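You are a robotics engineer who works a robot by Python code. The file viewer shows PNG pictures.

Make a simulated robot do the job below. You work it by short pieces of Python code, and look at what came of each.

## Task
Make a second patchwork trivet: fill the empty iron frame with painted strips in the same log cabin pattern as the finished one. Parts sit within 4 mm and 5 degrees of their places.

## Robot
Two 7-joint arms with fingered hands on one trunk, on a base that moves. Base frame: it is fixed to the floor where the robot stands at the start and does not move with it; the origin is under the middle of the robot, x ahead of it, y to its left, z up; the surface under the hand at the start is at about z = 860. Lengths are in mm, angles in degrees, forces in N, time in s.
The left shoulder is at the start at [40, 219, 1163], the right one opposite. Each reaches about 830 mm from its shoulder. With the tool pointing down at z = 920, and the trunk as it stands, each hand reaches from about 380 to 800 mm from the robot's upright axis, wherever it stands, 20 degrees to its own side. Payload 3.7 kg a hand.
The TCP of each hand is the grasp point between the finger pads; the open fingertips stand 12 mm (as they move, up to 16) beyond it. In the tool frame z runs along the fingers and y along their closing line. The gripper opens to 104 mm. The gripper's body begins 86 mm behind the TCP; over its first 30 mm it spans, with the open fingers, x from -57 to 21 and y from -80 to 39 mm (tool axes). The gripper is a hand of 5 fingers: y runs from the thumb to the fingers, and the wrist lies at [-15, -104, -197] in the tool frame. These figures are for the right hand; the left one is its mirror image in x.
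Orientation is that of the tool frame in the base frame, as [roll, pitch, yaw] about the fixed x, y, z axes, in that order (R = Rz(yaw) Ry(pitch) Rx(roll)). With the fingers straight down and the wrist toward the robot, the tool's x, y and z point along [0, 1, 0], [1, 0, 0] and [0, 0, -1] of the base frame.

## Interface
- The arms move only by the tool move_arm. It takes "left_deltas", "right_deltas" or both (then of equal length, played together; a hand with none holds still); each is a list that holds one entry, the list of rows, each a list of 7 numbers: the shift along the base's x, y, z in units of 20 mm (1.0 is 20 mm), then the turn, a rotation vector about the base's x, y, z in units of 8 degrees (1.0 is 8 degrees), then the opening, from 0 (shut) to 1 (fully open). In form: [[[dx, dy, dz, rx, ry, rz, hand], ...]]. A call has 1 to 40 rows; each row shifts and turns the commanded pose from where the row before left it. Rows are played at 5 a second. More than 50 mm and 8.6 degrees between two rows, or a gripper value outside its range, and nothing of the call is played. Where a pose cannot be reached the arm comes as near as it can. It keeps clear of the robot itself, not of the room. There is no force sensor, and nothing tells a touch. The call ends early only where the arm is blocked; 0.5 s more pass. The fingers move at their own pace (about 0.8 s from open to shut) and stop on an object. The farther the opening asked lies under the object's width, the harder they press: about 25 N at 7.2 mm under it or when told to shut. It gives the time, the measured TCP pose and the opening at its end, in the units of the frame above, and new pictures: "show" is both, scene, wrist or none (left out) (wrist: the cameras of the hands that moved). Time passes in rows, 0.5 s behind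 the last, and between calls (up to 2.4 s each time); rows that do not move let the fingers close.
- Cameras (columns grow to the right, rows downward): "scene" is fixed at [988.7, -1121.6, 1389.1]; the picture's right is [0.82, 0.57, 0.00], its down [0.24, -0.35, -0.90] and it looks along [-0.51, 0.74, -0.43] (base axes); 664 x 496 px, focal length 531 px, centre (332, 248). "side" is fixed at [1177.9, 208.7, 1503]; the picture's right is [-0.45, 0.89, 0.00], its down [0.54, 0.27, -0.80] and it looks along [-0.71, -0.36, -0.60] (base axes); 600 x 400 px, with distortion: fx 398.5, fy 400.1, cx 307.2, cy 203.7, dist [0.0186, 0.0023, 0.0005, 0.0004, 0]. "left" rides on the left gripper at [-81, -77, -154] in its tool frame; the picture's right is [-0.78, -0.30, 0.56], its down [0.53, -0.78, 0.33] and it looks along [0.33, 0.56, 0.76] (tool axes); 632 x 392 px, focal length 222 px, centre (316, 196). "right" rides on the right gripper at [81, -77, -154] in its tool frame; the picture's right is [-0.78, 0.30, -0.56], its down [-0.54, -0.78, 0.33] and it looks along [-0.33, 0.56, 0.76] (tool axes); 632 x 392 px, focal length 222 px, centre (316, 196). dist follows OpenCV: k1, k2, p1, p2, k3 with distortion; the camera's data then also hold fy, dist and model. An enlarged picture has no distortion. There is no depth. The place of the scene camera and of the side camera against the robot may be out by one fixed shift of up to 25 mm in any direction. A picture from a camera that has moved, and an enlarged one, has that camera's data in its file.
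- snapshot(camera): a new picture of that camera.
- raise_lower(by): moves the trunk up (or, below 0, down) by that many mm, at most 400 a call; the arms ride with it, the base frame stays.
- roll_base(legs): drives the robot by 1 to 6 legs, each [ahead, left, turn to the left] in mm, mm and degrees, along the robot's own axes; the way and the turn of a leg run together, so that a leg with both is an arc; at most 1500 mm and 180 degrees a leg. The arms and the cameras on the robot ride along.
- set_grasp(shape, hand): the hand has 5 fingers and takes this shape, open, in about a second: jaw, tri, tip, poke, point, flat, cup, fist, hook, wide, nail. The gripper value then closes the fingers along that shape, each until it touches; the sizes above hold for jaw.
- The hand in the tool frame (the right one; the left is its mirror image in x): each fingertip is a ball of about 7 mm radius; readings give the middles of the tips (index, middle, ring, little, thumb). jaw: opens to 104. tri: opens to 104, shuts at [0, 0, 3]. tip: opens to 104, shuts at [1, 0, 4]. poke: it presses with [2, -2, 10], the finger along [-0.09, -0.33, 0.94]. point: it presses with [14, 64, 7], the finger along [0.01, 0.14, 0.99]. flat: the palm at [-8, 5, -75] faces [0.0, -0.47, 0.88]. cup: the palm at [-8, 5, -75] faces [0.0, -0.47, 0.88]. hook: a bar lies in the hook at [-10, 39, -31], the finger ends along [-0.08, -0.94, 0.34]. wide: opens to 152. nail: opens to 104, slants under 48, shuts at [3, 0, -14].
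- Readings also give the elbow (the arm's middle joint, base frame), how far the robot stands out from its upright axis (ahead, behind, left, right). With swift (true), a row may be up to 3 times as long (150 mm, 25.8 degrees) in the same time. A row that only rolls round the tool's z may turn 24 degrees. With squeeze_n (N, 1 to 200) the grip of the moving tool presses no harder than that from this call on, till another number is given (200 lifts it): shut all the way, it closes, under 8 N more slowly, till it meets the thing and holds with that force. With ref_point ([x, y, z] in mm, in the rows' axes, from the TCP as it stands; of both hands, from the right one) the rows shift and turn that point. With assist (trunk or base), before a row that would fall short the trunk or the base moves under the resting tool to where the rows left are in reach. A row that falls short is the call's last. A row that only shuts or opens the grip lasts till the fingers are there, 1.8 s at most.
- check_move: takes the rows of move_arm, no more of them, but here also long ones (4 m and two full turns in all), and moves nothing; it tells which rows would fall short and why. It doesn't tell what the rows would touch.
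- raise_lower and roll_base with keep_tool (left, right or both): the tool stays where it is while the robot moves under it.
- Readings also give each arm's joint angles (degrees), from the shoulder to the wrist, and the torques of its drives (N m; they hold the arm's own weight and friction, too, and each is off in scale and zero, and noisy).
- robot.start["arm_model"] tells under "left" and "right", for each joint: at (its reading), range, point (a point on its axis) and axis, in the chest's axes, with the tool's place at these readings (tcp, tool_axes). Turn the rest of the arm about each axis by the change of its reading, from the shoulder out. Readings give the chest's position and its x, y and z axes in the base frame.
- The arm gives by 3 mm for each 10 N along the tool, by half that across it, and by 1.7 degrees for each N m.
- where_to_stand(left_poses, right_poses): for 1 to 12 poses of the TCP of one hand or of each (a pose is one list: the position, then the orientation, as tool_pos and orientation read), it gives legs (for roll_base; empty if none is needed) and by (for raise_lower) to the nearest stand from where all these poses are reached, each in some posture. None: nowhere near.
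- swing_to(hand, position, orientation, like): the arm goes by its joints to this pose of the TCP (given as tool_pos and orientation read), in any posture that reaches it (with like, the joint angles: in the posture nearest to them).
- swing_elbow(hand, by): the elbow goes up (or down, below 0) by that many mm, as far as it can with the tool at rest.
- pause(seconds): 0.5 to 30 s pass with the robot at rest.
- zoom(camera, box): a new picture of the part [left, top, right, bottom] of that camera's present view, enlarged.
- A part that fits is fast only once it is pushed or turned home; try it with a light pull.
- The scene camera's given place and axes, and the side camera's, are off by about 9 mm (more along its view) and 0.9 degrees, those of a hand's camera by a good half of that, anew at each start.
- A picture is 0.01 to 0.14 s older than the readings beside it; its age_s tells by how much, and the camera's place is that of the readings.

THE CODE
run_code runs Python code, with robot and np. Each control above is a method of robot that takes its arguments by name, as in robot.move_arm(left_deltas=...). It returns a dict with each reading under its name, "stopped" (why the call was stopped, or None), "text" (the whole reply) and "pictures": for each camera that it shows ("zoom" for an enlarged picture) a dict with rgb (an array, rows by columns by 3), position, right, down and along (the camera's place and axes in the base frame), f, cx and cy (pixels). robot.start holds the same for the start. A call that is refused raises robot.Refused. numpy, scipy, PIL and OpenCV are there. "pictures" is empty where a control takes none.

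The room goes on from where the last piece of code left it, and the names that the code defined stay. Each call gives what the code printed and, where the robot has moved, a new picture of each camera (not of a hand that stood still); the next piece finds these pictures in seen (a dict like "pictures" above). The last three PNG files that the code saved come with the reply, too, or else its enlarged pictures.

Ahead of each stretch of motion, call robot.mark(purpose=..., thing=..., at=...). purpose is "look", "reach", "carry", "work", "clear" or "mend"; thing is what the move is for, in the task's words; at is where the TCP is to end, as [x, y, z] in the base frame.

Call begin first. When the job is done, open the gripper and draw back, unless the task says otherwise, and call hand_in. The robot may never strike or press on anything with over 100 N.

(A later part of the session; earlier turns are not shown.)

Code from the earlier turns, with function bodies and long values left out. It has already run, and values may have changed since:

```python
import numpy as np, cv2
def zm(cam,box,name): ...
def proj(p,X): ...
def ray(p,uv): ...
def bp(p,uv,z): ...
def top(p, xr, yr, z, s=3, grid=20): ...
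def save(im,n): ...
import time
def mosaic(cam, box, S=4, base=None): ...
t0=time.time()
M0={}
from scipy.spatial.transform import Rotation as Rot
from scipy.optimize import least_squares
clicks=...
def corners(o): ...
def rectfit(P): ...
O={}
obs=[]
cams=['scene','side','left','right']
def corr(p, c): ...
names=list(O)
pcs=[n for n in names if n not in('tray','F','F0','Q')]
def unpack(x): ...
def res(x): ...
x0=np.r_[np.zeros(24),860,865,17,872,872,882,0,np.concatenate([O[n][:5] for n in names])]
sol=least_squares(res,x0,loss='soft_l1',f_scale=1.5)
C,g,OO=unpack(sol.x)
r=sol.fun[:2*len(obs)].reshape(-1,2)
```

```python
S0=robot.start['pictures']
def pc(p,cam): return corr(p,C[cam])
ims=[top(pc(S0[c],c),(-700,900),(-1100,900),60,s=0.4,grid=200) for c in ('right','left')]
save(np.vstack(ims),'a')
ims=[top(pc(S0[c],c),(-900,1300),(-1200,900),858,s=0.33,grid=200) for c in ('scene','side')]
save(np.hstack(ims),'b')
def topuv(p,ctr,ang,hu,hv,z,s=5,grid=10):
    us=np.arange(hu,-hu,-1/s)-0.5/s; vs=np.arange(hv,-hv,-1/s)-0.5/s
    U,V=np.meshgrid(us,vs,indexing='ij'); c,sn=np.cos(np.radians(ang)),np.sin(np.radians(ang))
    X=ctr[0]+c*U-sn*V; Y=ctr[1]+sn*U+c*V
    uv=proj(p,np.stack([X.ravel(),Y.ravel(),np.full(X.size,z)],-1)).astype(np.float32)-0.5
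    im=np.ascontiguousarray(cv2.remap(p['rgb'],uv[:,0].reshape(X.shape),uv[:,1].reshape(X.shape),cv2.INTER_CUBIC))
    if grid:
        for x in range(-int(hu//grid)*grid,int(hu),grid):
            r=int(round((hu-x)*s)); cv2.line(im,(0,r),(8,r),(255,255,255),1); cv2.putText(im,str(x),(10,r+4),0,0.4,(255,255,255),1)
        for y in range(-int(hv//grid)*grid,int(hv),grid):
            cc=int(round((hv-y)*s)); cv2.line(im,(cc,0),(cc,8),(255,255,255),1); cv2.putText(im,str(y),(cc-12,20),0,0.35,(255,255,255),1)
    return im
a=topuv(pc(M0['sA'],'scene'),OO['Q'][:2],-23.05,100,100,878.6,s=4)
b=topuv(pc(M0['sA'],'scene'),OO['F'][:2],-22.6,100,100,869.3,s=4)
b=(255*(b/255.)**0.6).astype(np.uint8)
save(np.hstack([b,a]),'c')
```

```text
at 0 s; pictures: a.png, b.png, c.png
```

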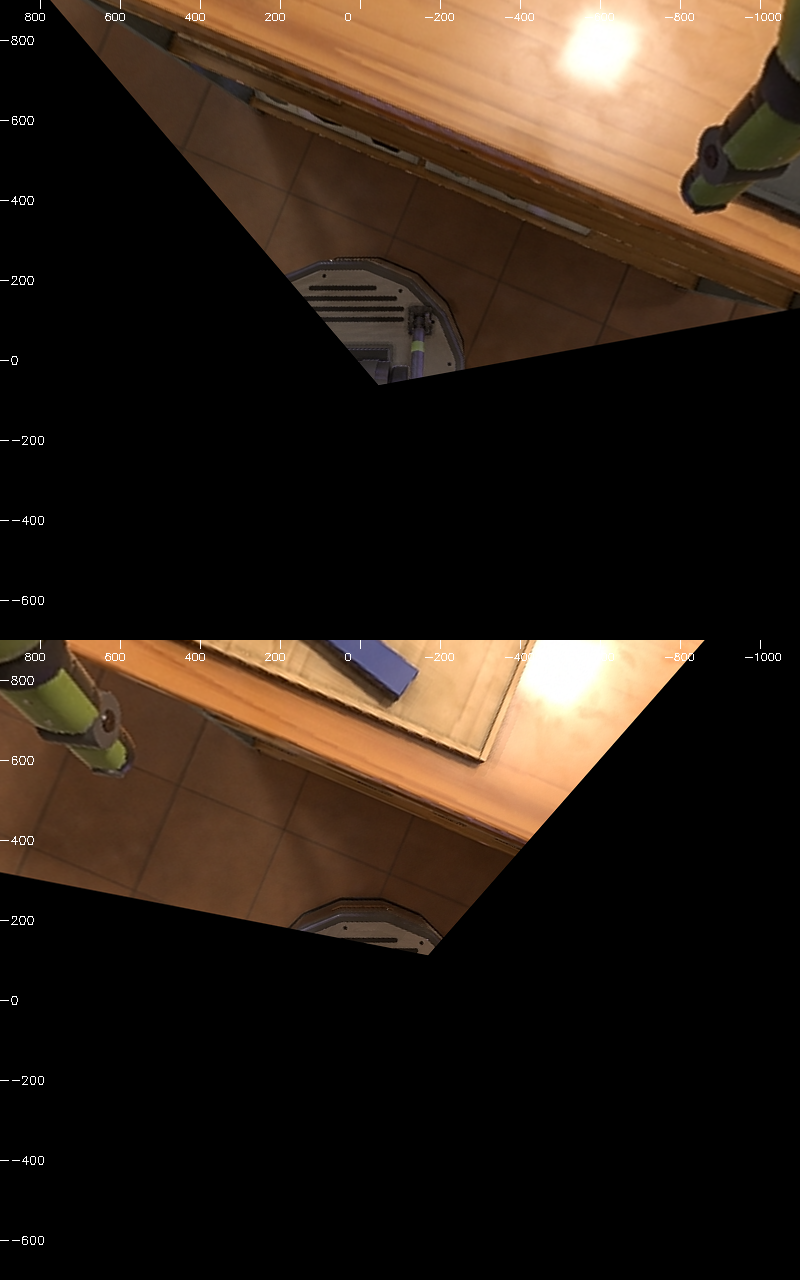

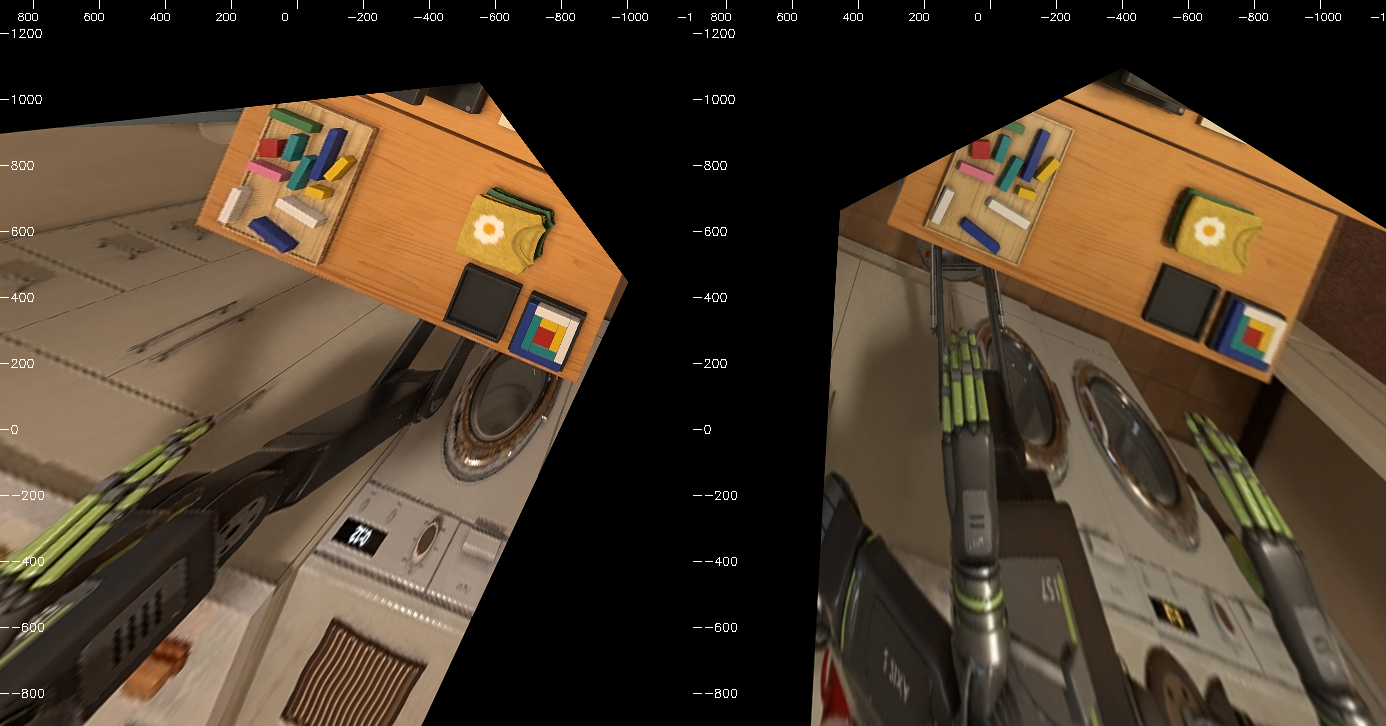

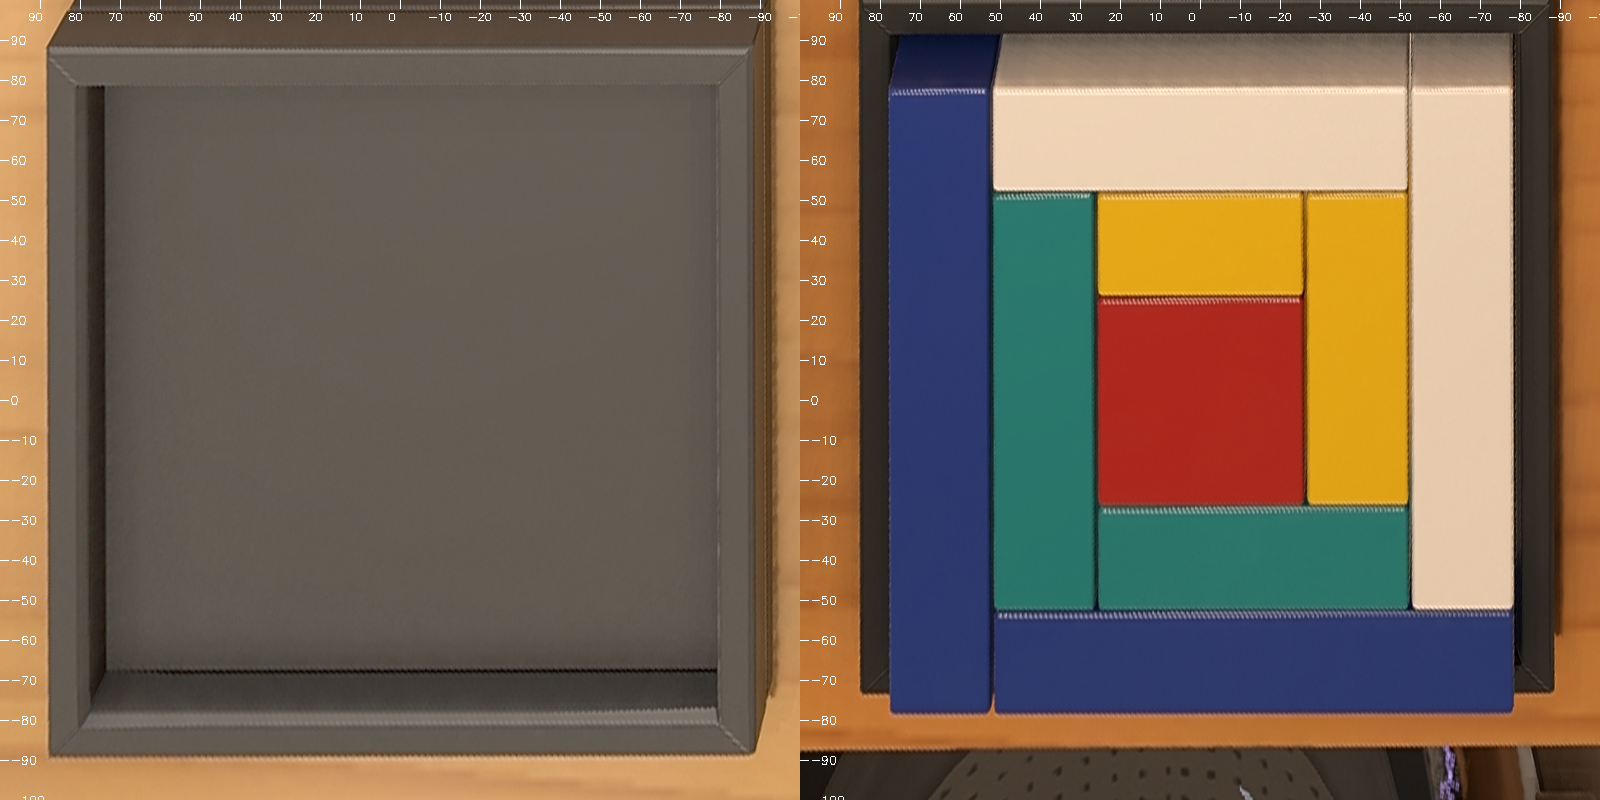

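```python
AM=robot.start['arm_model']
def rotm(ax,a):
    ax=np.array(ax)/np.linalg.norm(ax); K=np.array([[0,-ax[2],ax[1]],[ax[2],0,-ax[0]],[-ax[1],ax[0],0]])
    return np.eye(3)+np.sin(a)*K+(1-np.cos(a))*K@K
def fk(h,q,full=False):
    m=AM[h]; R=np.eye(3); t=np.zeros(3); pts=[];axs=[]
    for i in range(7):
        p=np.array(m['point'][i]); a=np.array(m['axis'][i])
        pts.append(R@p+t); axs.append(R@a)
        Ri=rotm(a,np.radians(q[i]-m['at'][i]))
        t=t+R@(p-Ri@p); R=R@Ri
    P=R@np.array(m['tcp'])+t; T=R@np.array(m['tool_axes']).T
    return (P,T,np.array(pts),np.array(axs)) if full else (P,T)
def ik(h,P,T,q0,it=60,margin=3):
    rg=np.array(AM[h]['range']); q=np.array(q0,float); mid=rg.mean(1); half=(rg[:,1]-rg[:,0])/2
    for k in range(it):
        p,t,pts,axs=fk(h,q,True)
        e=np.r_[(P-p)/300,Rot.from_matrix(T@t.T).as_rotvec()]
        J=np.vstack([np.cross(axs,p-pts).T/300,axs.T])
        Ji=J.T@np.linalg.inv(J@J.T+1e-3*np.eye(6))
        gr=-((q-mid)/half)**5*0.3*(k<it-10)
        dq=Ji@e+(np.eye(7)-Ji@J)@gr
        dq*=min(1,0.35/max(1e-9,np.abs(dq).max()))
        q=np.clip(q+np.degrees(dq),rg[:,0]+margin,rg[:,1]-margin)
    p,t,pts,axs=fk(h,q,True)
    err=np.linalg.norm(P-p)+5*np.degrees(np.linalg.norm(Rot.from_matrix(T@t.T).as_rotvec()))
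    return q,err,pts
TA=-22.7
cu,su=np.cos(np.radians(TA)),np.sin(np.radians(TA))
def uv2xy(u,v): return np.array([cu*u-su*v,su*u+cu*v])
def xy2uv(x,y): return np.array([cu*x+su*y,-su*x+cu*y])
def Rz(a): return rotm([0,0,1],np.radians(a))
Tdown=np.array([[0,1,0],[1,0,0],[0,0,-1.]])
def Tool(psi): return Rz(psi)@Tdown   # psi: world direction of tool y
for h in('left','right'):
    p,t,pts,axs=fk(h,AM[h]['at'],True); print(h,np.linalg.norm(pts[3]-pts[1]),np.linalg.norm(pts[5]-pts[3]),t.T@(pts[5]-p),t.T@axs[6])
# reach map of the right hand, chest frame, by hand yaw
rng=np.random.default_rng(0)
def reach(h,P,T,n=3):
    best=None
    seeds=[AM[h]['at'],[40,30,0,80,0,0,-90 if h=='right' else 90],[60,20,50 if h=='right' else -50,70,-60 if h=='right' else 60,60 if h=='right' else -60,-50 if h=='right' else 50]]
    for s in seeds[:n]:
        q,e,pts=ik(h,P,T,s)
        if best is None or e<best[1]: best=(q,e,pts)
        if e<1: break
    return best
t0=time.time()
for psi in (-90,-45,0,45,90):
    print('psi',psi)
    for x in (700,600,500,400,300):
        print(x,' '.join('#' if reach('right',np.array([x,y,875-1163.]),Tool(psi))[1]<1.5 else '.' for y in range(300,-801,-100)))
print(time.time()-t0)
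```

```text
left 317.8188320411488 293.4949062590354 [  14.99334 -104.45743 -197.28379] [ 2.1980000e-05 -6.0184114e-01 -7.9862196e-01]
right 317.8660409669457 293.49013612044956 [ -14.96768 -104.50038 -197.24672] [-3.5360000e-05  6.0178468e-01  7.9864406e-01]
psi -90
700 . . . . . . . . . . . .
600 . . . . . . . # # . . .
500 . . . . . . . . # # # .
400 . . . . . . . # # # # #
300 . . . . . . # # # # # #
psi -45
700 . . . . . . # # . . . .
600 . . . . . . . . # # . .
500 . . . . . . # # # # # .
400 . . . . # . # # # # # #
300 . . . . # . . . # # # #
psi 0
700 . . . # # # # # . . . .
600 . . # # # # # # # # . .
500 . # # # # # # # # # . .
400 . # # # # # # # # # # .
300 . . . # . . . # # # # .
psi 45
700 . . . . # # . . . . . .
600 . . # # # # # # . . . .
500 . # # # # # # # # . . .
400 . # # # # # # # # # . .
300 . # # # . . # # # # # .
psi 90
700 . . . . . . . . . . . .
600 . . . # # # # . . . . .
500 . # # # # # # # . . . .
400 . # # # # # # # # . . .
300 # # # # # # # # # # . .
48.58383345603943
at 0 s; pictures: none, as the robot has not moved
```

```python
lib=r'''
from scipy.ndimage import map_coordinates, gaussian_filter, gaussian_filter1d
NCELL={'R':(2,2),'Y1':(2,1),'Y2':(3,1),'T1':(3,1),'T2':(4,1),'W1':(4,1),'W2':(5,1),'B1':(5,1),'B2':(6,1),'G':(5,1),'P':(4,1)}
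# place in the frame: cell centre (u,v) in pitches, yaw of the long axis
PLACE={'R':(0,0,0),'Y1':(1.5,0,90),'Y2':(0.5,-1.5,0),'T1':(-1.5,-0.5,90),'T2':(0,1.5,0),'W1':(2.5,0,90),'W2':(0.5,-2.5,0),'B1':(-2.5,-0.5,90),'B2':(0,2.5,0)}
EDGES=[(a,s1,s2) for a in range(3) for s1 in(-1,1) for s2 in(-1,1)]
def edge_pts(box,cpos,a,s1,s2,t,sil):
    c,R,h,r=box; i,j=(a+1)%3,(a+2)%3
    P=np.zeros((len(t),3)); P[:,a]=t*h[a]; P[:,i]=s1*(h[i]-r); P[:,j]=s2*(h[j]-r)
    n=np.zeros(3); n[i]=s1; n[j]=s2; n/=np.sqrt(2)
    if sil:
        cl=R.T@(cpos-c); d=cl-P[0]; m=np.zeros(3); m[i]=-d[j]; m[j]=d[i]; m/=np.linalg.norm(m)
        n=m*np.sign(m@n)
    return (P+r*n)@R.T+c, R[:,a], R@n
def occluded(cpos,P,boxes,grow=0.6):
    oc=np.zeros(len(P),bool)
    for c,R,h,r in boxes:
        o=R.T@(cpos-c); d=(P-cpos)@R; d[np.abs(d)<1e-9]=1e-9
        t1=(-h-grow-o)/d; t2=(h+grow-o)/d
        tn=np.minimum(t1,t2).max(1); tf=np.maximum(t1,t2).min(1)
        oc|=(tn<tf)&(tn<1)&(tf>0)
    return oc
def prep(p):
    if 'flt' not in p: p['flt']=gaussian_filter(np.sqrt(p['rgb'].astype(np.float32)/255)*0.5*255+0.5*p['rgb'],(0.8,0.8,0))
    return p['flt']
def find_edges(p,box,others,win,step=3.0,use='all',mask=None,grow=0.6):
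    # p: corrected picture. returns list of (a,s1,s2,sil,t,uv,n2,mm_per_px,strength)
    c,R,h,r=box; cpos=p['position']; cl=R.T@(cpos-c); im=p['flt']; H,W=im.shape[:2]; out=[]
    for a,s1,s2 in EDGES:
        i,j=(a+1)%3,(a+2)%3
        v1=s1*cl[i]>h[i]; v2=s2*cl[j]>h[j]
        if not(v1 or v2): continue
        sil=v1!=v2
        bottom=(i==2 and s1<0) or (j==2 and s2<0)
        topE=(i==2 and s1>0) or (j==2 and s2>0)
        if use=='top' and not topE: continue
        if use=='topsil' and not (topE and sil): continue
        if use=='nobottom' and bottom: continue
        if use=='sil' and not sil: continue
        if h[a]<3: continue
        n=max(2,int(2*(h[a]-2.5)/step)); t=np.linspace(-1,1,n)*(h[a]-2.5)/h[a]
        P,d,nn=edge_pts(box,cpos,a,s1,s2,t,sil)
        dep=(P-cpos)@p['along']
        if dep.min()<20: continue
        uv=proj(p,P); tg=proj(p,P+d*0.5)-uv; tl=np.linalg.norm(tg,axis=1); tg/=tl[:,None]
        n2=np.stack([-tg[:,1],tg[:,0]],1)
        # scale across the edge
        e3=np.cross(d,P-cpos); e3/=np.linalg.norm(e3,axis=1)[:,None]
        sc=np.abs(((proj(p,P+e3*0.5)-uv)*n2).sum(1))*2  # px per mm
        # skip edges whose neighbour face is seen edge-on
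        thin=False
        for (k,s,v,kk) in((i,s1,v1,j),(j,s2,v2,i)):
            if v:
                wv=2*h[kk]*(s*cl[k]-h[k])/np.hypot(cl[i],cl[j])
                if wv<min(win,1.2)+0.6: thin=True
        if thin and not sil: continue
        ok=(uv[:,0]>6)&(uv[:,0]<W-6)&(uv[:,1]>6)&(uv[:,1]<H-6)&~occluded(cpos,P,others,grow)
        if mask is not None: ok&=mask(uv,P)
        if ok.sum()<2: continue
        t,uv,n2,tg,sc=t[ok],uv[ok],n2[ok],tg[ok],sc[ok]
        wpx=max(2.5,win*sc.mean()); s=np.arange(-wpx-2,wpx+2.01,0.25 if wpx<12 else 0.5); ds=s[1]-s[0]
        prof=0
        for o in(-1.5,-0.5,0.5,1.5):
            X=uv[:,None,:]+s[None,:,None]*n2[:,None,:]+o*tg[:,None,:]*max(1,0.4*tl.mean()*2)-0.5
            prof=prof+np.stack([map_coordinates(im[...,k],[X[...,1],X[...,0]],order=1,mode='nearest') for k in range(3)],-1)/4
        gr=gaussian_filter1d(prof,0.6/ds,axis=1,order=1)/ds
        lum=gr.mean(-1,keepdims=True); gm=np.sqrt(((gr-lum)**2).sum(-1)*4+3*lum[...,0]**2)
        gw=gm*np.exp(-0.5*(s/wpx)**2)*(np.abs(s)<=wpx)
        k=np.clip(gw.argmax(1),1,len(s)-2); ar=np.arange(len(k))
        y0,y1,y2=gm[ar,k-1],gm[ar,k],gm[ar,k+1]
        off=np.clip(0.5*(y0-y2)/np.minimum(y0-2*y1+y2,-1e-6),-2,2)
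        sm=s[k]+off*ds; good=(y1>3)&(np.abs(sm)<wpx-0.3)
        if good.sum()<2: continue
        out.append(dict(e=(a,s1,s2),sil=sil,bottom=bottom,t=t[good],uv=(uv+sm[:,None]*n2)[good],n2=n2[good],sc=sc[good],g=y1[good]))
    return out
def edge_res(p,box,E):
    P,_,_=edge_pts(box,p['position'],*E['e'],E['t'],E['sil'])
    return ((proj(p,P)-E['uv'])*E['n2']).sum(1)/E['sc']
def draw(p,boxes,Es=(),scale=1,crop=None,gamma=1):
    im=p['rgb']
    if gamma!=1: im=(255*(im/255.)**gamma).astype(np.uint8)
    o=np.zeros(2)
    if crop is not None:
        l,t,r,b=[int(x) for x in crop]; l=max(l,0);t=max(t,0); im=im[t:b,l:r]; o=np.array([l,t])
    im=np.ascontiguousarray(cv2.resize(im,None,fx=scale,fy=scale,interpolation=cv2.INTER_CUBIC))
    f=lambda uv:tuple(np.round(((uv-o)*scale-0.5)*16).astype(int).tolist())
    for box in boxes:
        c,R,h,r=box; cl=R.T@(p['position']-c)
        for a,s1,s2 in EDGES:
            i,j=(a+1)%3,(a+2)%3; v1=s1*cl[i]>h[i]; v2=s2*cl[j]>h[j]
            if not(v1 or v2): continue
            P,_,_=edge_pts(box,p['position'],a,s1,s2,np.array([-1.,1]),v1!=v2)
            if ((P-p['position'])@p['along']).min()<20: continue
            uv=proj(p,P); cv2.line(im,f(uv[0]),f(uv[1]),(0,255,0),1,cv2.LINE_AA,4)
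    for E in Es:
        for uv in E['uv']: cv2.circle(im,f(uv),20,(255,0,255),-1,cv2.LINE_AA,4)
    return im
def flatbox(x,y,a,L,W,zt,zb,r): return (np.array([x,y,(zt+zb)/2]),Rz(a),np.array([L/2,W/2,(zt-zb)/2]),r)
'''
open('lib.py','w').write(lib); exec(lib)
# parameter store
PR={'g':np.array([857.8,865.7,15.8,869.3,878.6,26.0,0.6,176.5,0.8,0.8,867.5])} # ztab,ztrayfloor,H,zrim,zQ,pitch,gap,Fsize,r,rF,ztrayrim
for c in cams: PR['cam_'+c]=C[c].copy()
for n in pcs: PR['t_'+n]=np.array(OO[n][:3])
PR['F']=np.array(OO['F'][:3]); PR['F0']=np.array(OO['F0'][:3]); PR['Q']=np.array(OO['Q'][:3]); PR['tray']=np.array(OO['tray'][:5])
def dims(n,P=None):
    g=(P or PR)['g']; a,b=NCELL[n]; return np.array([a*g[5]-g[6],b*g[5]-g[6],g[2]])
def getbox(name,P):
    g=P['g']
    if name[:2]=='t_': d=dims(name[2:],P); return flatbox(*P[name],d[0],d[1],g[1]+g[2],g[1],g[8])
    if name[:2]=='f_': d=dims(name[2:],P); return flatbox(*P[name],d[0],d[1],g[4],g[4]-g[2],g[8])
    if name in('F','F0'): return flatbox(*P[name],g[7],g[7],g[3],g[0],g[9])
    if name=='Q': return flatbox(*P[name],6*g[5]-g[6],6*g[5]-g[6],g[4],g[4]-g[2],g[8])
    if name=='tray': return flatbox(*P[name],g[10],g[0],0.5)
    if name[:2]=='h_':
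        v=P[name]; d=dims(name[2:].split('#')[0],P)
        return (v[:3],Rz(v[3])@Rot.from_rotvec(np.radians([v[4],v[5],0])).as_matrix(),d/2,g[8])
IM={}  # name -> dict(p, cam, shot, objs)
def addim(name,p,objs,shot=None,mask=None):
    prep(p); IM[name]=dict(p=p,cam=p['cam'],shot=shot,objs=list(objs),mask=mask,E=[])
    if shot and 'shot_'+shot not in PR: PR['shot_'+shot]=np.zeros(6)
def cpic(name,P):
    I=IM[name]; c=P['cam_'+I['cam']]
    if I['shot']: c=c+P['shot_'+I['shot']]
    return corr(I['p'],c)
def detect(name,win,only=None):
    I=IM[name]; p=cpic(name,PR); B={o:getbox(o,PR) for o in I['objs']}; 
    I['E']=[] if only is None else [(o,E) for o,E in I['E'] if o not in only]
    for o in I['objs']:
        if only is not None and o not in only: continue
        oth=[B[k] for k in B if k!=o and k not in('tray','F','F0')]
        use={'F':'top','F0':'top','tray':'topsil','Q':'top'}.get(o,'top' if o[:2]=='f_' else 'all')
        for E in find_edges(p,B[o],oth,win,step=3 if o[:2] in('t_','f_','h_') else 6,use=use,mask=I['mask'],grow=-0.3 if o[:2]=='f_' else 0.6): I['E'].append((o,E))
def esig(o,E):
    s=np.hypot(0.12,0.45/E['sc'])
    if not E['sil']: s=s*(4 if o in('F','F0') else 2)
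    if E['bottom']: s=s*2
    return s*max(1,np.sqrt(len(E['t'])/5))
def prior(k,v):
    if k in('cam_scene','cam_side'): return v/np.array([15,15,15,.7,.7,.7])
    if k[:4]=='cam_': return v/np.array([3.5,3.5,3.5,.4,.4,.4])
    if k[:5]=='shot_': return v/np.array([.35,.35,.35,.06,.06,.06])
    if k=='g': return (v-np.array([860,865,16,870,880,26,0.6,176,.8,.8,868]))/np.array([5,8,2,8,8,2,.5,5,.3,.5,8])
    return np.zeros(0)
def imres(name,P,only=None):
    p=cpic(name,P); B={}; r=[]
    for o,E in IM[name]['E']:
        if only is not None and o!=only: r.append(None); continue
        if o not in B: B[o]=getbox(o,P)
        r.append(edge_res(p,B[o],E)/esig(o,E))
    return r
def solve(ims,free,iters=4,cov=False):
    idx={};k=0
    for f in free: idx[f]=slice(k,k+len(PR[f])); k+=len(PR[f])
    for it in range(iters):
        A=np.eye(k)*1e-4; b=np.zeros(k); allr=[]
        for name in ims:
            I=IM[name]
            if not I['E']: continue
            r0=imres(name,PR); R0=np.concatenate(r0); J=np.zeros((len(R0),k))
            raw=np.concatenate([x*max(1,np.sqrt(len(x)/5)) for x in r0])
            for f in free:
                isobj=f in I['objs']
                if not(isobj or f=='g' or f=='cam_'+I['cam'] or f=='shot_'+str(I['shot'])): continue
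                for j in range(len(PR[f])):
                    P=dict(PR); v=PR[f].copy(); v[j]+=1e-3; P[f]=v
                    r1=imres(name,P,f if isobj else None)
                    J[:,idx[f].start+j]=(np.concatenate([a if a is not None else c for a,c in zip(r1,r0)])-R0)/1e-3
            w=1/(1+(raw/2)**2); A+=J.T@(J*w[:,None]); b+=J.T@(w*R0); allr.append(raw)
        for f in free:
            r=prior(f,PR[f])
            if len(r):
                d=(prior(f,PR[f]+1e-3)-r)/1e-3; s=idx[f]; A[s,s]+=np.diag(d*d); b[s]+=d*r
        dx=-np.linalg.solve(A,b)
        for f in free: PR[f]=PR[f]+dx[idx[f]]
    sd=np.sqrt(np.diag(np.linalg.inv(A)))
    return np.median(np.abs(np.concatenate(allr))),{f:sd[idx[f]] for f in free}
def show(name,scale=1,crop=None,gamma=1,pts=True):
    I=IM[name]; return draw(cpic(name,PR),[getbox(o,PR) for o in I['objs']],[E for o,E in I['E']] if pts else [],scale,crop,gamma)
TP=['t_'+n for n in pcs]
for k in('sB','dB'): addim(k,M0[k],TP+['tray'])
addim('lB',M0['lB'],TP+['tray'],'L0'); addim('rB',M0['rB'],TP+['tray'],'R0')
for k in('sA','dA'): addim(k,M0[k],['F','F0','Q'])
addim('rA',M0['rA'],['F','F0','Q'],'R0')
for win in(2.5,1.5,1.0):
    for k in IM: detect(k,win)
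    m,sd=solve(list(IM),list(PR)); print(win,m)
np.set_printoptions(precision=2,suppress=True,linewidth=160)
for k in PR: print(k,PR[k],sd[k])
save(show('sA'),'a'); save(show('lB',1.3),'b'); save(show('sB',1.2),'c')
```

```text
2.5 0.3108164060652977
1.5 0.2870361821592044
1.0 0.2822874280800703
g [860.   864.99  16.68 869.54 878.97  26.22   0.91 177.29   0.89   0.89 864.72] [4.99 2.82 0.14 2.8  2.76 0.18 0.06 1.2  0.11 0.37 2.83]
cam_scene [-10.55  15.33   1.52  -0.44  -0.4   -1.58] [5.12 2.89 7.97 0.01 0.2  0.1 ]
cam_side [-8.09 -1.48 16.49  0.35 -0.29  0.2 ] [3.99 2.65 6.17 0.02 0.18 0.13]
cam_left [-3.16  0.95 -4.03  0.58 -0.03 -0.26] [2.63 2.44 2.24 0.14 0.1  0.18]
cam_right [-0.21 -1.25  3.46 -0.54  0.01 -0.14] [2.47 2.52 2.35 0.13 0.1  0.18]
t_B2 [ 840.09 -125.72  -23.17] [3.71 2.91 0.23]
t_Y2 [ 798.39 -161.83  -43.33] [3.5  2.83 0.24]
t_Y1 [729.3  -99.05  71.63] [3.18 2.7  0.27]
t_T2 [786.3  -52.36 -29.85] [3.45 2.84 0.23]
t_T1 [860.1  -28.37 -20.81] [3.83 3.02 0.24]
t_R [858.33  35.97  87.07] [3.85 3.13 0.26]
t_W2 [670.67 -46.25  58.5 ] [2.95 2.65 0.23]
t_W1 [693.04 147.25 -25.81] [3.2  3.19 0.24]
t_B1 [603.3   36.72  51.56] [2.78 2.73 0.23]
t_G [939.01 -29.2   67.43] [4.25 3.2  0.23]
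t_P [791.39  48.81  67.33] [3.53 3.03 0.23]
F [ 391.19 -569.51  -22.48] [2.97 3.85 0.23]
F0 [ 306.53 -762.49  -23.  ] [3.53 4.94 0.23]
Q [ 306.8  -762.59  -22.99] [3.53 4.94 0.23]
tray [768.39 -22.69 -22.67 452.42 305.21] [3.38 2.85 0.22 3.07 2.06]
shot_L0 [-0.03  0.01 -0.04  0.01 -0.   -0.01] [0.35 0.35 0.35 0.06 0.06 0.06]
shot_R0 [-0.   -0.01  0.03 -0.01  0.   -0.  ] [0.35 0.35 0.35 0.06 0.06 0.06]
at 0 s; pictures: a.png, b.png, c.png
```

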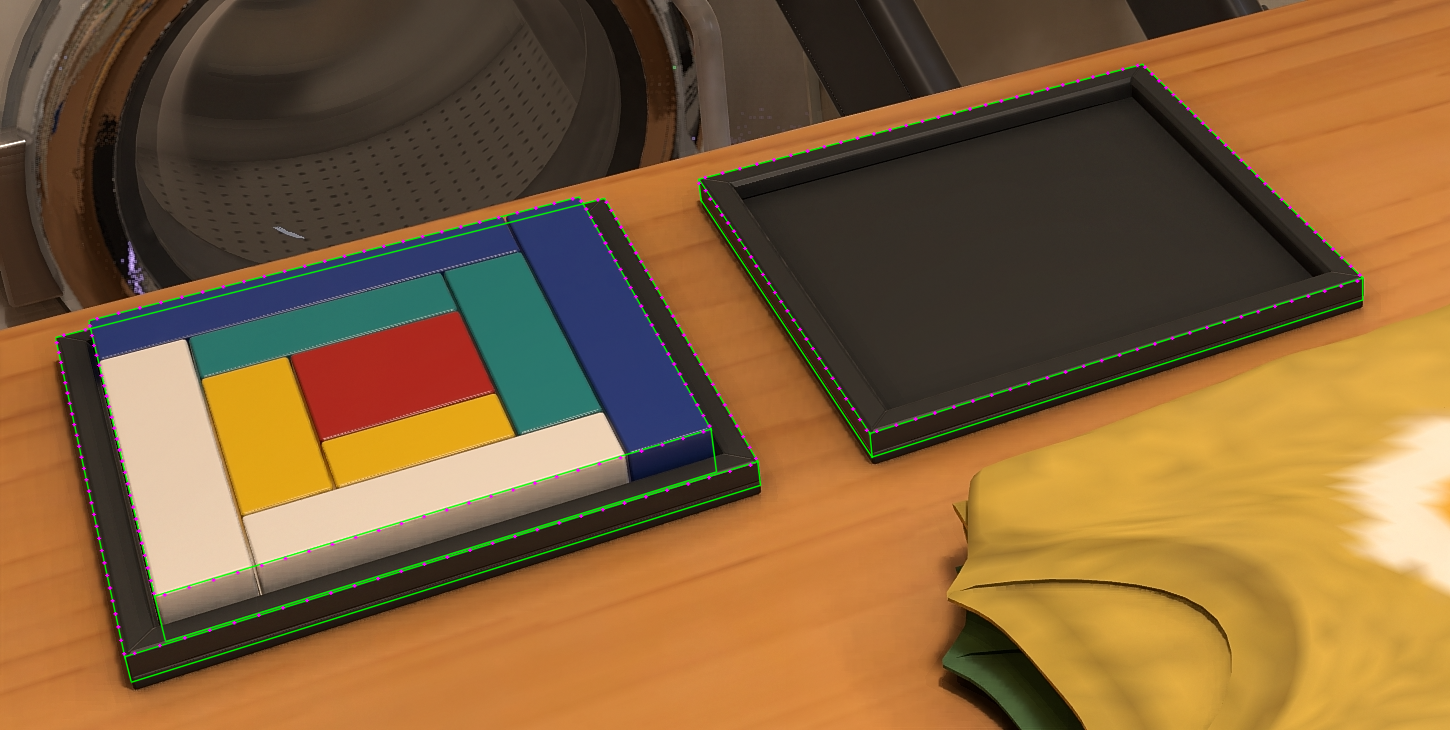

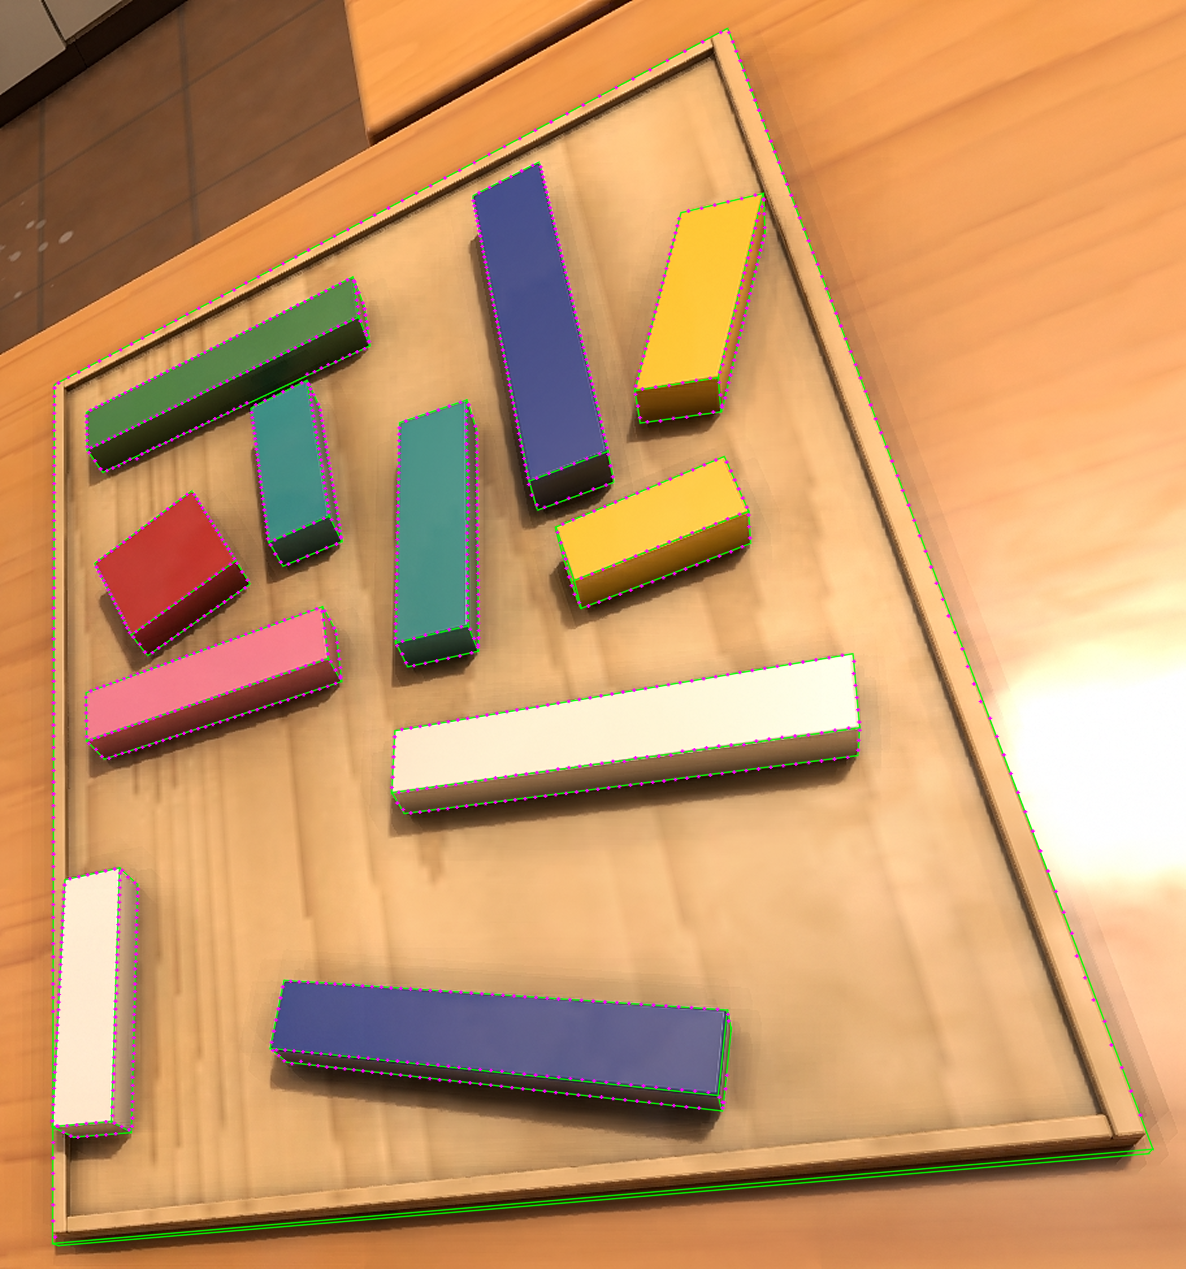

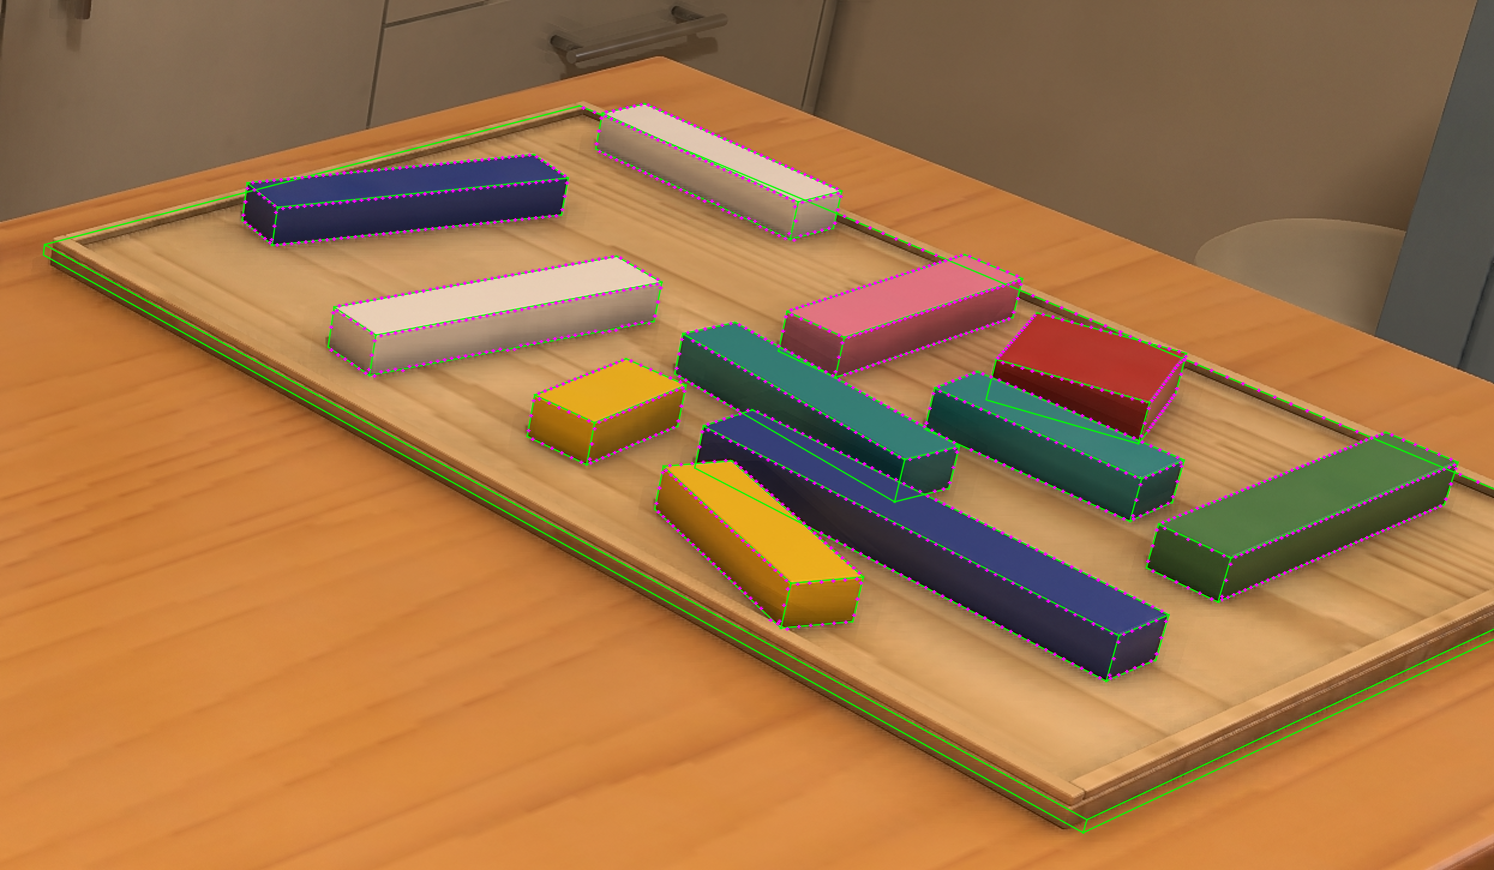

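```python
for k in IM:
    if 'tray' in IM[k]['objs']: IM[k]['objs'].remove('tray'); IM[k]['E']=[(o,E) for o,E in IM[k]['E'] if o!='tray']
PR.pop('tray')
m,sd=solve(list(IM),list(PR)); print(PR['g'],PR['F'])
def nrm(a): a=np.array(a,float); return a/np.linalg.norm(a,axis=-1,keepdims=True)
def vrot(ax,th):
    K=np.array([[0,-ax[2],ax[1]],[ax[2],0,-ax[0]],[-ax[1],ax[0],0]])
    return np.eye(3)+np.sin(th)[:,None,None]*K+(1-np.cos(th))[:,None,None]*(K@K)
def ang(ax,p,q):
    p=p-(p@ax)[...,None]*ax; q=q-(q@ax)[...,None]*ax
    return np.arctan2(np.cross(p,q)@ax,(p*q).sum(-1))
def dav(R,a1,a2,a3):
    A=a1@a3; B=a1@np.cross(a2,a3); c=np.einsum('i,nij,j->n',a1,R,a3)
    ph=np.arctan2(B,A); d=np.arccos(np.clip(c/np.hypot(A,B),-1,1)); out=[]
    for t2 in(ph+d,ph-d):
        R2=vrot(a2,t2); t1=ang(a1,R2@a3,R@a3)
        R3=np.transpose(vrot(a1,t1)@R2,(0,2,1))@R
        t3=ang(a3,np.broadcast_to(a2,(len(R),3)),R3@a2); out.append(np.stack([t1,t2,t3],1))
    return out
SW=np.radians(np.arange(-180,180,6.))
def aik(h,P,T):
    m=AM[h]; a=nrm(m['axis']); pt=np.array(m['point']); S=pt[1]; E=pt[3]; W0=pt[5]; T0=np.array(m['tool_axes']).T
    Rt=T@T0.T; W=P+Rt@(W0-np.array(m['tcp'])); d=np.linalg.norm(W-S)
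    q4=np.linspace(12,m['range'][3][1],200); Ws=vrot(a[3],np.radians(q4-m['at'][3]))@(W0-E)+E; D=np.linalg.norm(Ws-S,axis=1)
    k=D.argmax()
    if d>D.max() or d<D[-1]: return None
    q=np.interp(-d,-D[k:],q4[k:]); R4=rotm(a[3],np.radians(q-m['at'][3])); w=nrm(R4@(W0-E)+E-S); n=nrm(W-S)
    cr=np.cross(w,n); R0=rotm(cr,np.arctan2(np.linalg.norm(cr),w@n)); Rs=vrot(n,SW)@R0
    Rw=np.transpose(Rs@R4,(0,2,1))@Rt; el=Rs@(E-S)+S; Q=[]
    for s in dav(Rs,a[0],a[1],a[2]):
        for t in dav(Rw,a[4],a[5],a[6]):
            Q.append(np.c_[np.degrees(s),np.full(len(SW),q-m['at'][3]),np.degrees(t)]+m['at'])
    Q=(np.concatenate(Q)+180)%360-180; el=np.tile(el,(4,1)); rg=np.array(m['range'])
    mg=np.minimum(Q-rg[:,0],rg[:,1]-Q); mg[:,3]=np.minimum(mg[:,3],q-22); mg=mg.min(1)
    sg=-1 if h=='right' else 1
    mg=np.where((el[:,2]>-180)&((sg*el[:,1]>215)|(el[:,0]>250)),mg,-99)
    return Q,mg,el
def margin(h,P,T):
    r=aik(h,P,T); return -99 if r is None else r[1].max()
Q,mg,el=aik('right',*fk('right',AM['right']['at'])); print(Q[np.abs(Q-AM['right']['at']).max(1).argmin()])
def placexy(n):
    u,v,a=PLACE[n]; F=PR['F']; return F[:2]+Rz(F[2])[:2,:2]@np.array([u,v])*PR['g'][5]
pickpsi={'R':-2.9,'Y1':71.6,'Y2':-43.3,'T1':-20.8,'T2':-29.9,'W1':-25.8,'W2':58.5,'B1':51.6,'B2':66.8}
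placephi={'R':[0],'Y1':[-90,90],'Y2':[0],'T1':[-90,90],'T2':[0],'W1':[-90,90],'W2':[0],'B1':[-90,90],'B2':[-90,90]}
def evalstand(h,bx,by,hd,cz,verbose=False):
    Rb=Rz(-hd); o=np.array([bx,by,cz]); ms=[]
    for n in pickpsi:
        a=min(margin(h,Rb@(np.r_[PR['t_'+n][:2],z]-o),Tool(pickpsi[n]-hd)) for z in(875,930))
        b=[min(margin(h,Rb@(np.r_[placexy(n),z]-o),Tool(PR['F'][2]+f-hd)) for z in(872,930)) for f in placephi[n]]
        if verbose: print(n,round(a),np.round(b))
        ms+= [a,max(b)]
    return min(ms)
t0=time.time(); R_=[]
for u0 in(130,160):
  for hd in(-23,-10,2,15):
    for v0 in(120,180,240,300):
      for cz in(1110,1163,1220):
        R_.append((evalstand('right',*uv2xy(u0,v0),hd,cz),u0,v0,hd,cz))
R_.sort(reverse=True); print(np.array(R_[:25]),time.time()-t0)
```

```text
[860.   864.52  16.7  869.08 878.52  26.25   0.91 177.44   0.89   0.9  868.  ] [ 391.19 -569.87  -22.48]
[   1.1   101.35   22.17  132.27  -92.78   73.3  -131.66]
[[  18.57  130.    120.     15.   1220.  ]
 [  17.57  160.    120.      2.   1110.  ]
 [  17.38  160.    120.      2.   1163.  ]
 [  16.52  160.    180.      2.   1220.  ]
 [  16.02  130.    120.     15.   1163.  ]
 [  15.7   130.    120.     15.   1110.  ]
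 [  14.58  130.    180.      2.   1110.  ]
 [  13.91  160.    180.      2.   1163.  ]
 [  13.89  160.    120.     15.   1220.  ]
 [  13.65  130.    240.      2.   1163.  ]
 [  13.58  160.    180.      2.   1110.  ]
 [  13.32  130.    240.      2.   1110.  ]
 [  12.89  160.    120.      2.   1220.  ]
 [  11.61  130.    180.     15.   1220.  ]
 [  11.21  160.    120.     15.   1163.  ]
 [  10.87  160.    120.     15.   1110.  ]
 [  10.61  160.    240.      2.   1220.  ]
 [  10.57  160.    240.    -10.   1110.  ]
 [   9.99  130.    180.      2.   1163.  ]
 [   8.85  130.    180.     15.   1163.  ]
 [   8.49  130.    180.     15.   1110.  ]
 [   7.82  160.    240.      2.   1163.  ]
 [   7.46  160.    240.      2.   1110.  ]
 [   6.92  130.    240.     15.   1220.  ]
 [   6.52  160.    180.     15.   1220.  ]] 18.913315534591675
at 0 s; pictures: none, as the robot has not moved
```

```python
for st in[(155,130,3,1163),(150,150,5,1163),(155,140,0,1163),(155,130,3,1200)]:
    print(st,uv2xy(*st[:2])); evalstand('right',*uv2xy(*st[:2]),*st[2:],verbose=True)
def rpy2R(o): return Rot.from_euler('xyz',o,degrees=True).as_matrix()
def longrows(P0,psi0,wps,g=1):
    rows=[];P=np.array(P0,float);psi=psi0
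    for p,s in wps:
        n=max(1,int(np.ceil(abs(s-psi)/60)))
        for i in range(n): rows.append([*((np.array(p)-P)/20/n).tolist(),0,0,(s-psi)/8/n,g])
        P=np.array(p,float);psi=s
    return rows
def vcheck(st,n,phi):
    b=np.r_[uv2xy(*st[:2]),st[3]-1163]; Rb=Rz(-st[2]); L=lambda xy,z:Rb@(np.r_[xy,z]-b)
    a=pickpsi[n]-st[2]; c=PR['F'][2]+phi-st[2]; A=PR['t_'+n][:2]; B=placexy(n)
    rows=longrows(robot.start['right_tool_pos'],0,[(L(A,940),a),(L(A,872),a),(L(A,940),a),(L(B,940),c),(L(B,870),c),(L(B,940),c)])
    return robot.check_move(right_deltas=[rows])
r=vcheck((155,130,3,1163),'R',0); print(r)
```

```text
(155, 130, 3, 1163) [193.16  60.11]
R 35 [36.]
Y1 57 [36. 30.]
Y2 35 [41.]
T1 40 [23. 30.]
T2 34 [28.]
W1 20 [36. 23.]
W2 35 [42.]
B1 21 [19. 26.]
B2 22 [20. 32.]
(150, 150, 5, 1163) [196.27  80.49]
R 42 [41.]
Y1 55 [39. 22.]
Y2 34 [42.]
T1 44 [27. 30.]
T2 33 [33.]
W1 25 [41. 11.]
W2 32 [40.]
B1 17 [23. 28.]
B2 26 [22. 31.]
(155, 140, 0, 1163) [197.02  69.34]
R 32 [37.]
Y1 56 [35. 28.]
Y2 35 [38.]
T1 36 [25. 32.]
T2 35 [30.]
W1 19 [36. 18.]
W2 37 [38.]
B1 22 [21. 30.]
B2 17 [22. 36.]
(155, 130, 3, 1200) [193.16  60.11]
R 34 [35.]
Y1 58 [36. 28.]
Y2 36 [36.]
T1 37 [25. 34.]
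T2 36 [29.]
W1 20 [38. 19.]
W2 36 [37.]
B1 22 [21. 30.]
B2 17 [21. 35.]
{'stopped': None, 'text': 'right hand would fall short: row 1, 2, 3, 4, 5, 6 (row 1: joint 1, 2 at its end (1 is at the shoulder); short by 134.0 mm and 2.0 degrees; another posture of the arm reaches the last pose; with assist the robot looks for a place from which the rows are in reach)\nright fingertips at the last pose, as now bent (base frame): [[218.0, -659.0, 936.0], [212.0, -675.0, 935.0], [204.0, -690.0, 939.0], [196.0, -703.0, 958.0], [110.0, -614.0, 937.0]]', 'right hand would fall short': 'row 1, 2, 3, 4, 5, 6 (row 1: joint 1, 2 at its end (1 is at the shoulder); short by 134.0 mm and 2.0 degrees; another posture of the arm reaches the last pose; with assist the robot looks for a place from which the rows are in reach)', 'right fingertips at the last pose, as now bent (base frame)': [[218.0, -659.0, 936.0], [212.0, -675.0, 935.0], [204.0, -690.0, 939.0], [196.0, -703.0, 958.0], [110.0, -614.0, 937.0]], 'pictures': {}}
at 0 s; pictures: scene, side
```

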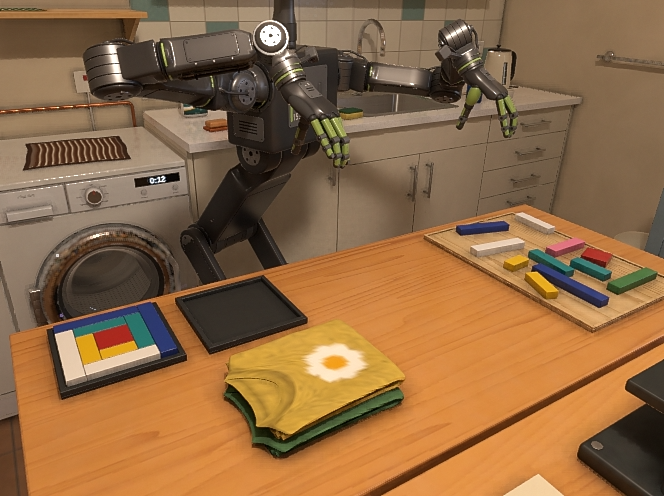

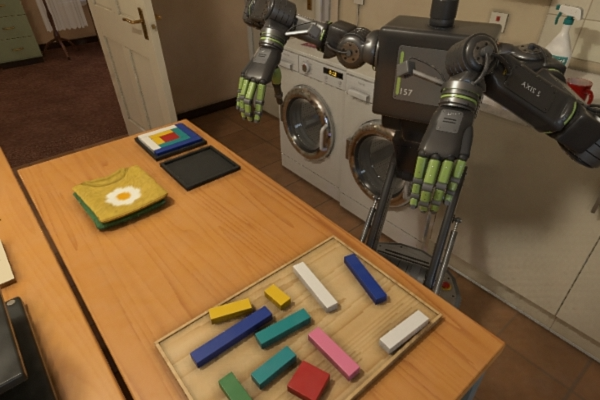

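```python
def best(h,P,T,q2max=80):
    r=aik(h,P,T)
    if r is None: return None,-99,None
    Q,mg,el=r; mg=np.minimum(mg,90+8-Q[:,1]-0); k=mg.argmax(); return Q[k],mg[k],el[k]
def showstand(st):
    Rb=Rz(-st[2]); o=np.r_[uv2xy(*st[:2]),st[3]]
    for n in pickpsi:
        q,m,e=best('right',Rb@(np.r_[PR['t_'+n][:2],875]-o),Tool(pickpsi[n]-st[2])); print(n,'pick',np.round(q),round(m),np.round(e))
        for f in placephi[n]:
            q,m,e=best('right',Rb@(np.r_[placexy(n),875]-o),Tool(PR['F'][2]+f-st[2])); print('    ',f,np.round(q),round(m),np.round(e))
showstand((155,135,2,1163))
```

```text
R pick [ 79.  11. -88.  60.  48. -64.  62.] 34 [ 348. -262.  -60.]
     0 [125.  45. 108. 105. 108.  66.  44.] 39 [ 214. -457.  115.]
Y1 pick [ 67.  47. -71.  84.  98. -61. -41.] 51 [ 254. -436.  -86.]
     -90 [ 97.  13. 112. 105. -88. -29.  -5.] 35 [ 342. -309.   29.]
     90 [116.  60. 127.  52.  50.  93.  20.] 20 [ 174. -502.   51.]
Y2 pick [  91.   34. -108.   84. -125.   79.  -76.] 36 [ 312. -381.   -4.]
     0 [127.  50. 107.  94. 103.  64.  50.] 40 [ 192. -475.  107.]
T1 pick [ 82.  16. -93.  62.  49. -71.  78.] 39 [ 346. -286.  -47.]
     -90 [ 97.  17. 111. 117. 117.  33. 145.] 27 [ 335. -331.   29.]
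     90 [141.  63. 112.  67.  36.  84.  12.] 29 [ 125. -510.   93.]
T2 pick [  92.   23. -110.   85. -125.   77.  -76.] 37 [ 338. -327.    3.]
     0 [105.  35. 110. 113. 120.  81.  49.] 31 [ 282. -414.   59.]
W1 pick [  83.   -3.  -99.   81. -129.   95.  -67.] 20 [ 353. -184.  -40.]
     -90 [ 97.  13. 112. 100. -97. -29.   6.] 35 [ 342. -310.   28.]
     90 [106.  60. 130.  43.  56.  97.  24.] 17 [ 181. -502.   27.]
W2 pick [  89.   50. -106.  106.   84.  -37.    1.] 38 [ 258. -449.   -9.]
     0 [129.  54. 105.  88.  99.  63.  54.] 41 [ 174. -488.  101.]
B1 pick [  99.   37. -119.  121. -129.   39. -125.] 23 [ 302. -394.   31.]
     -90 [ 87.  15. 108. 121. 122.  45. 145.] 23 [ 339. -322.  -22.]
     90 [139.  62. 108.  72.  40.  84.   6.] 31 [ 132. -507.   96.]
B2 pick [  92.   27. -122.   42.  -28.   53.  108.] 20 [ 329. -348.   -3.]
     -90 [ 95.   0. 112. 121. -75. -32. -13.] 23 [ 356. -239.   21.]
     90 [122.  47. 119.  81.  55.  84.   7.] 28 [ 215. -464.  100.]
at 0 s; pictures: none, as the robot has not moved
```

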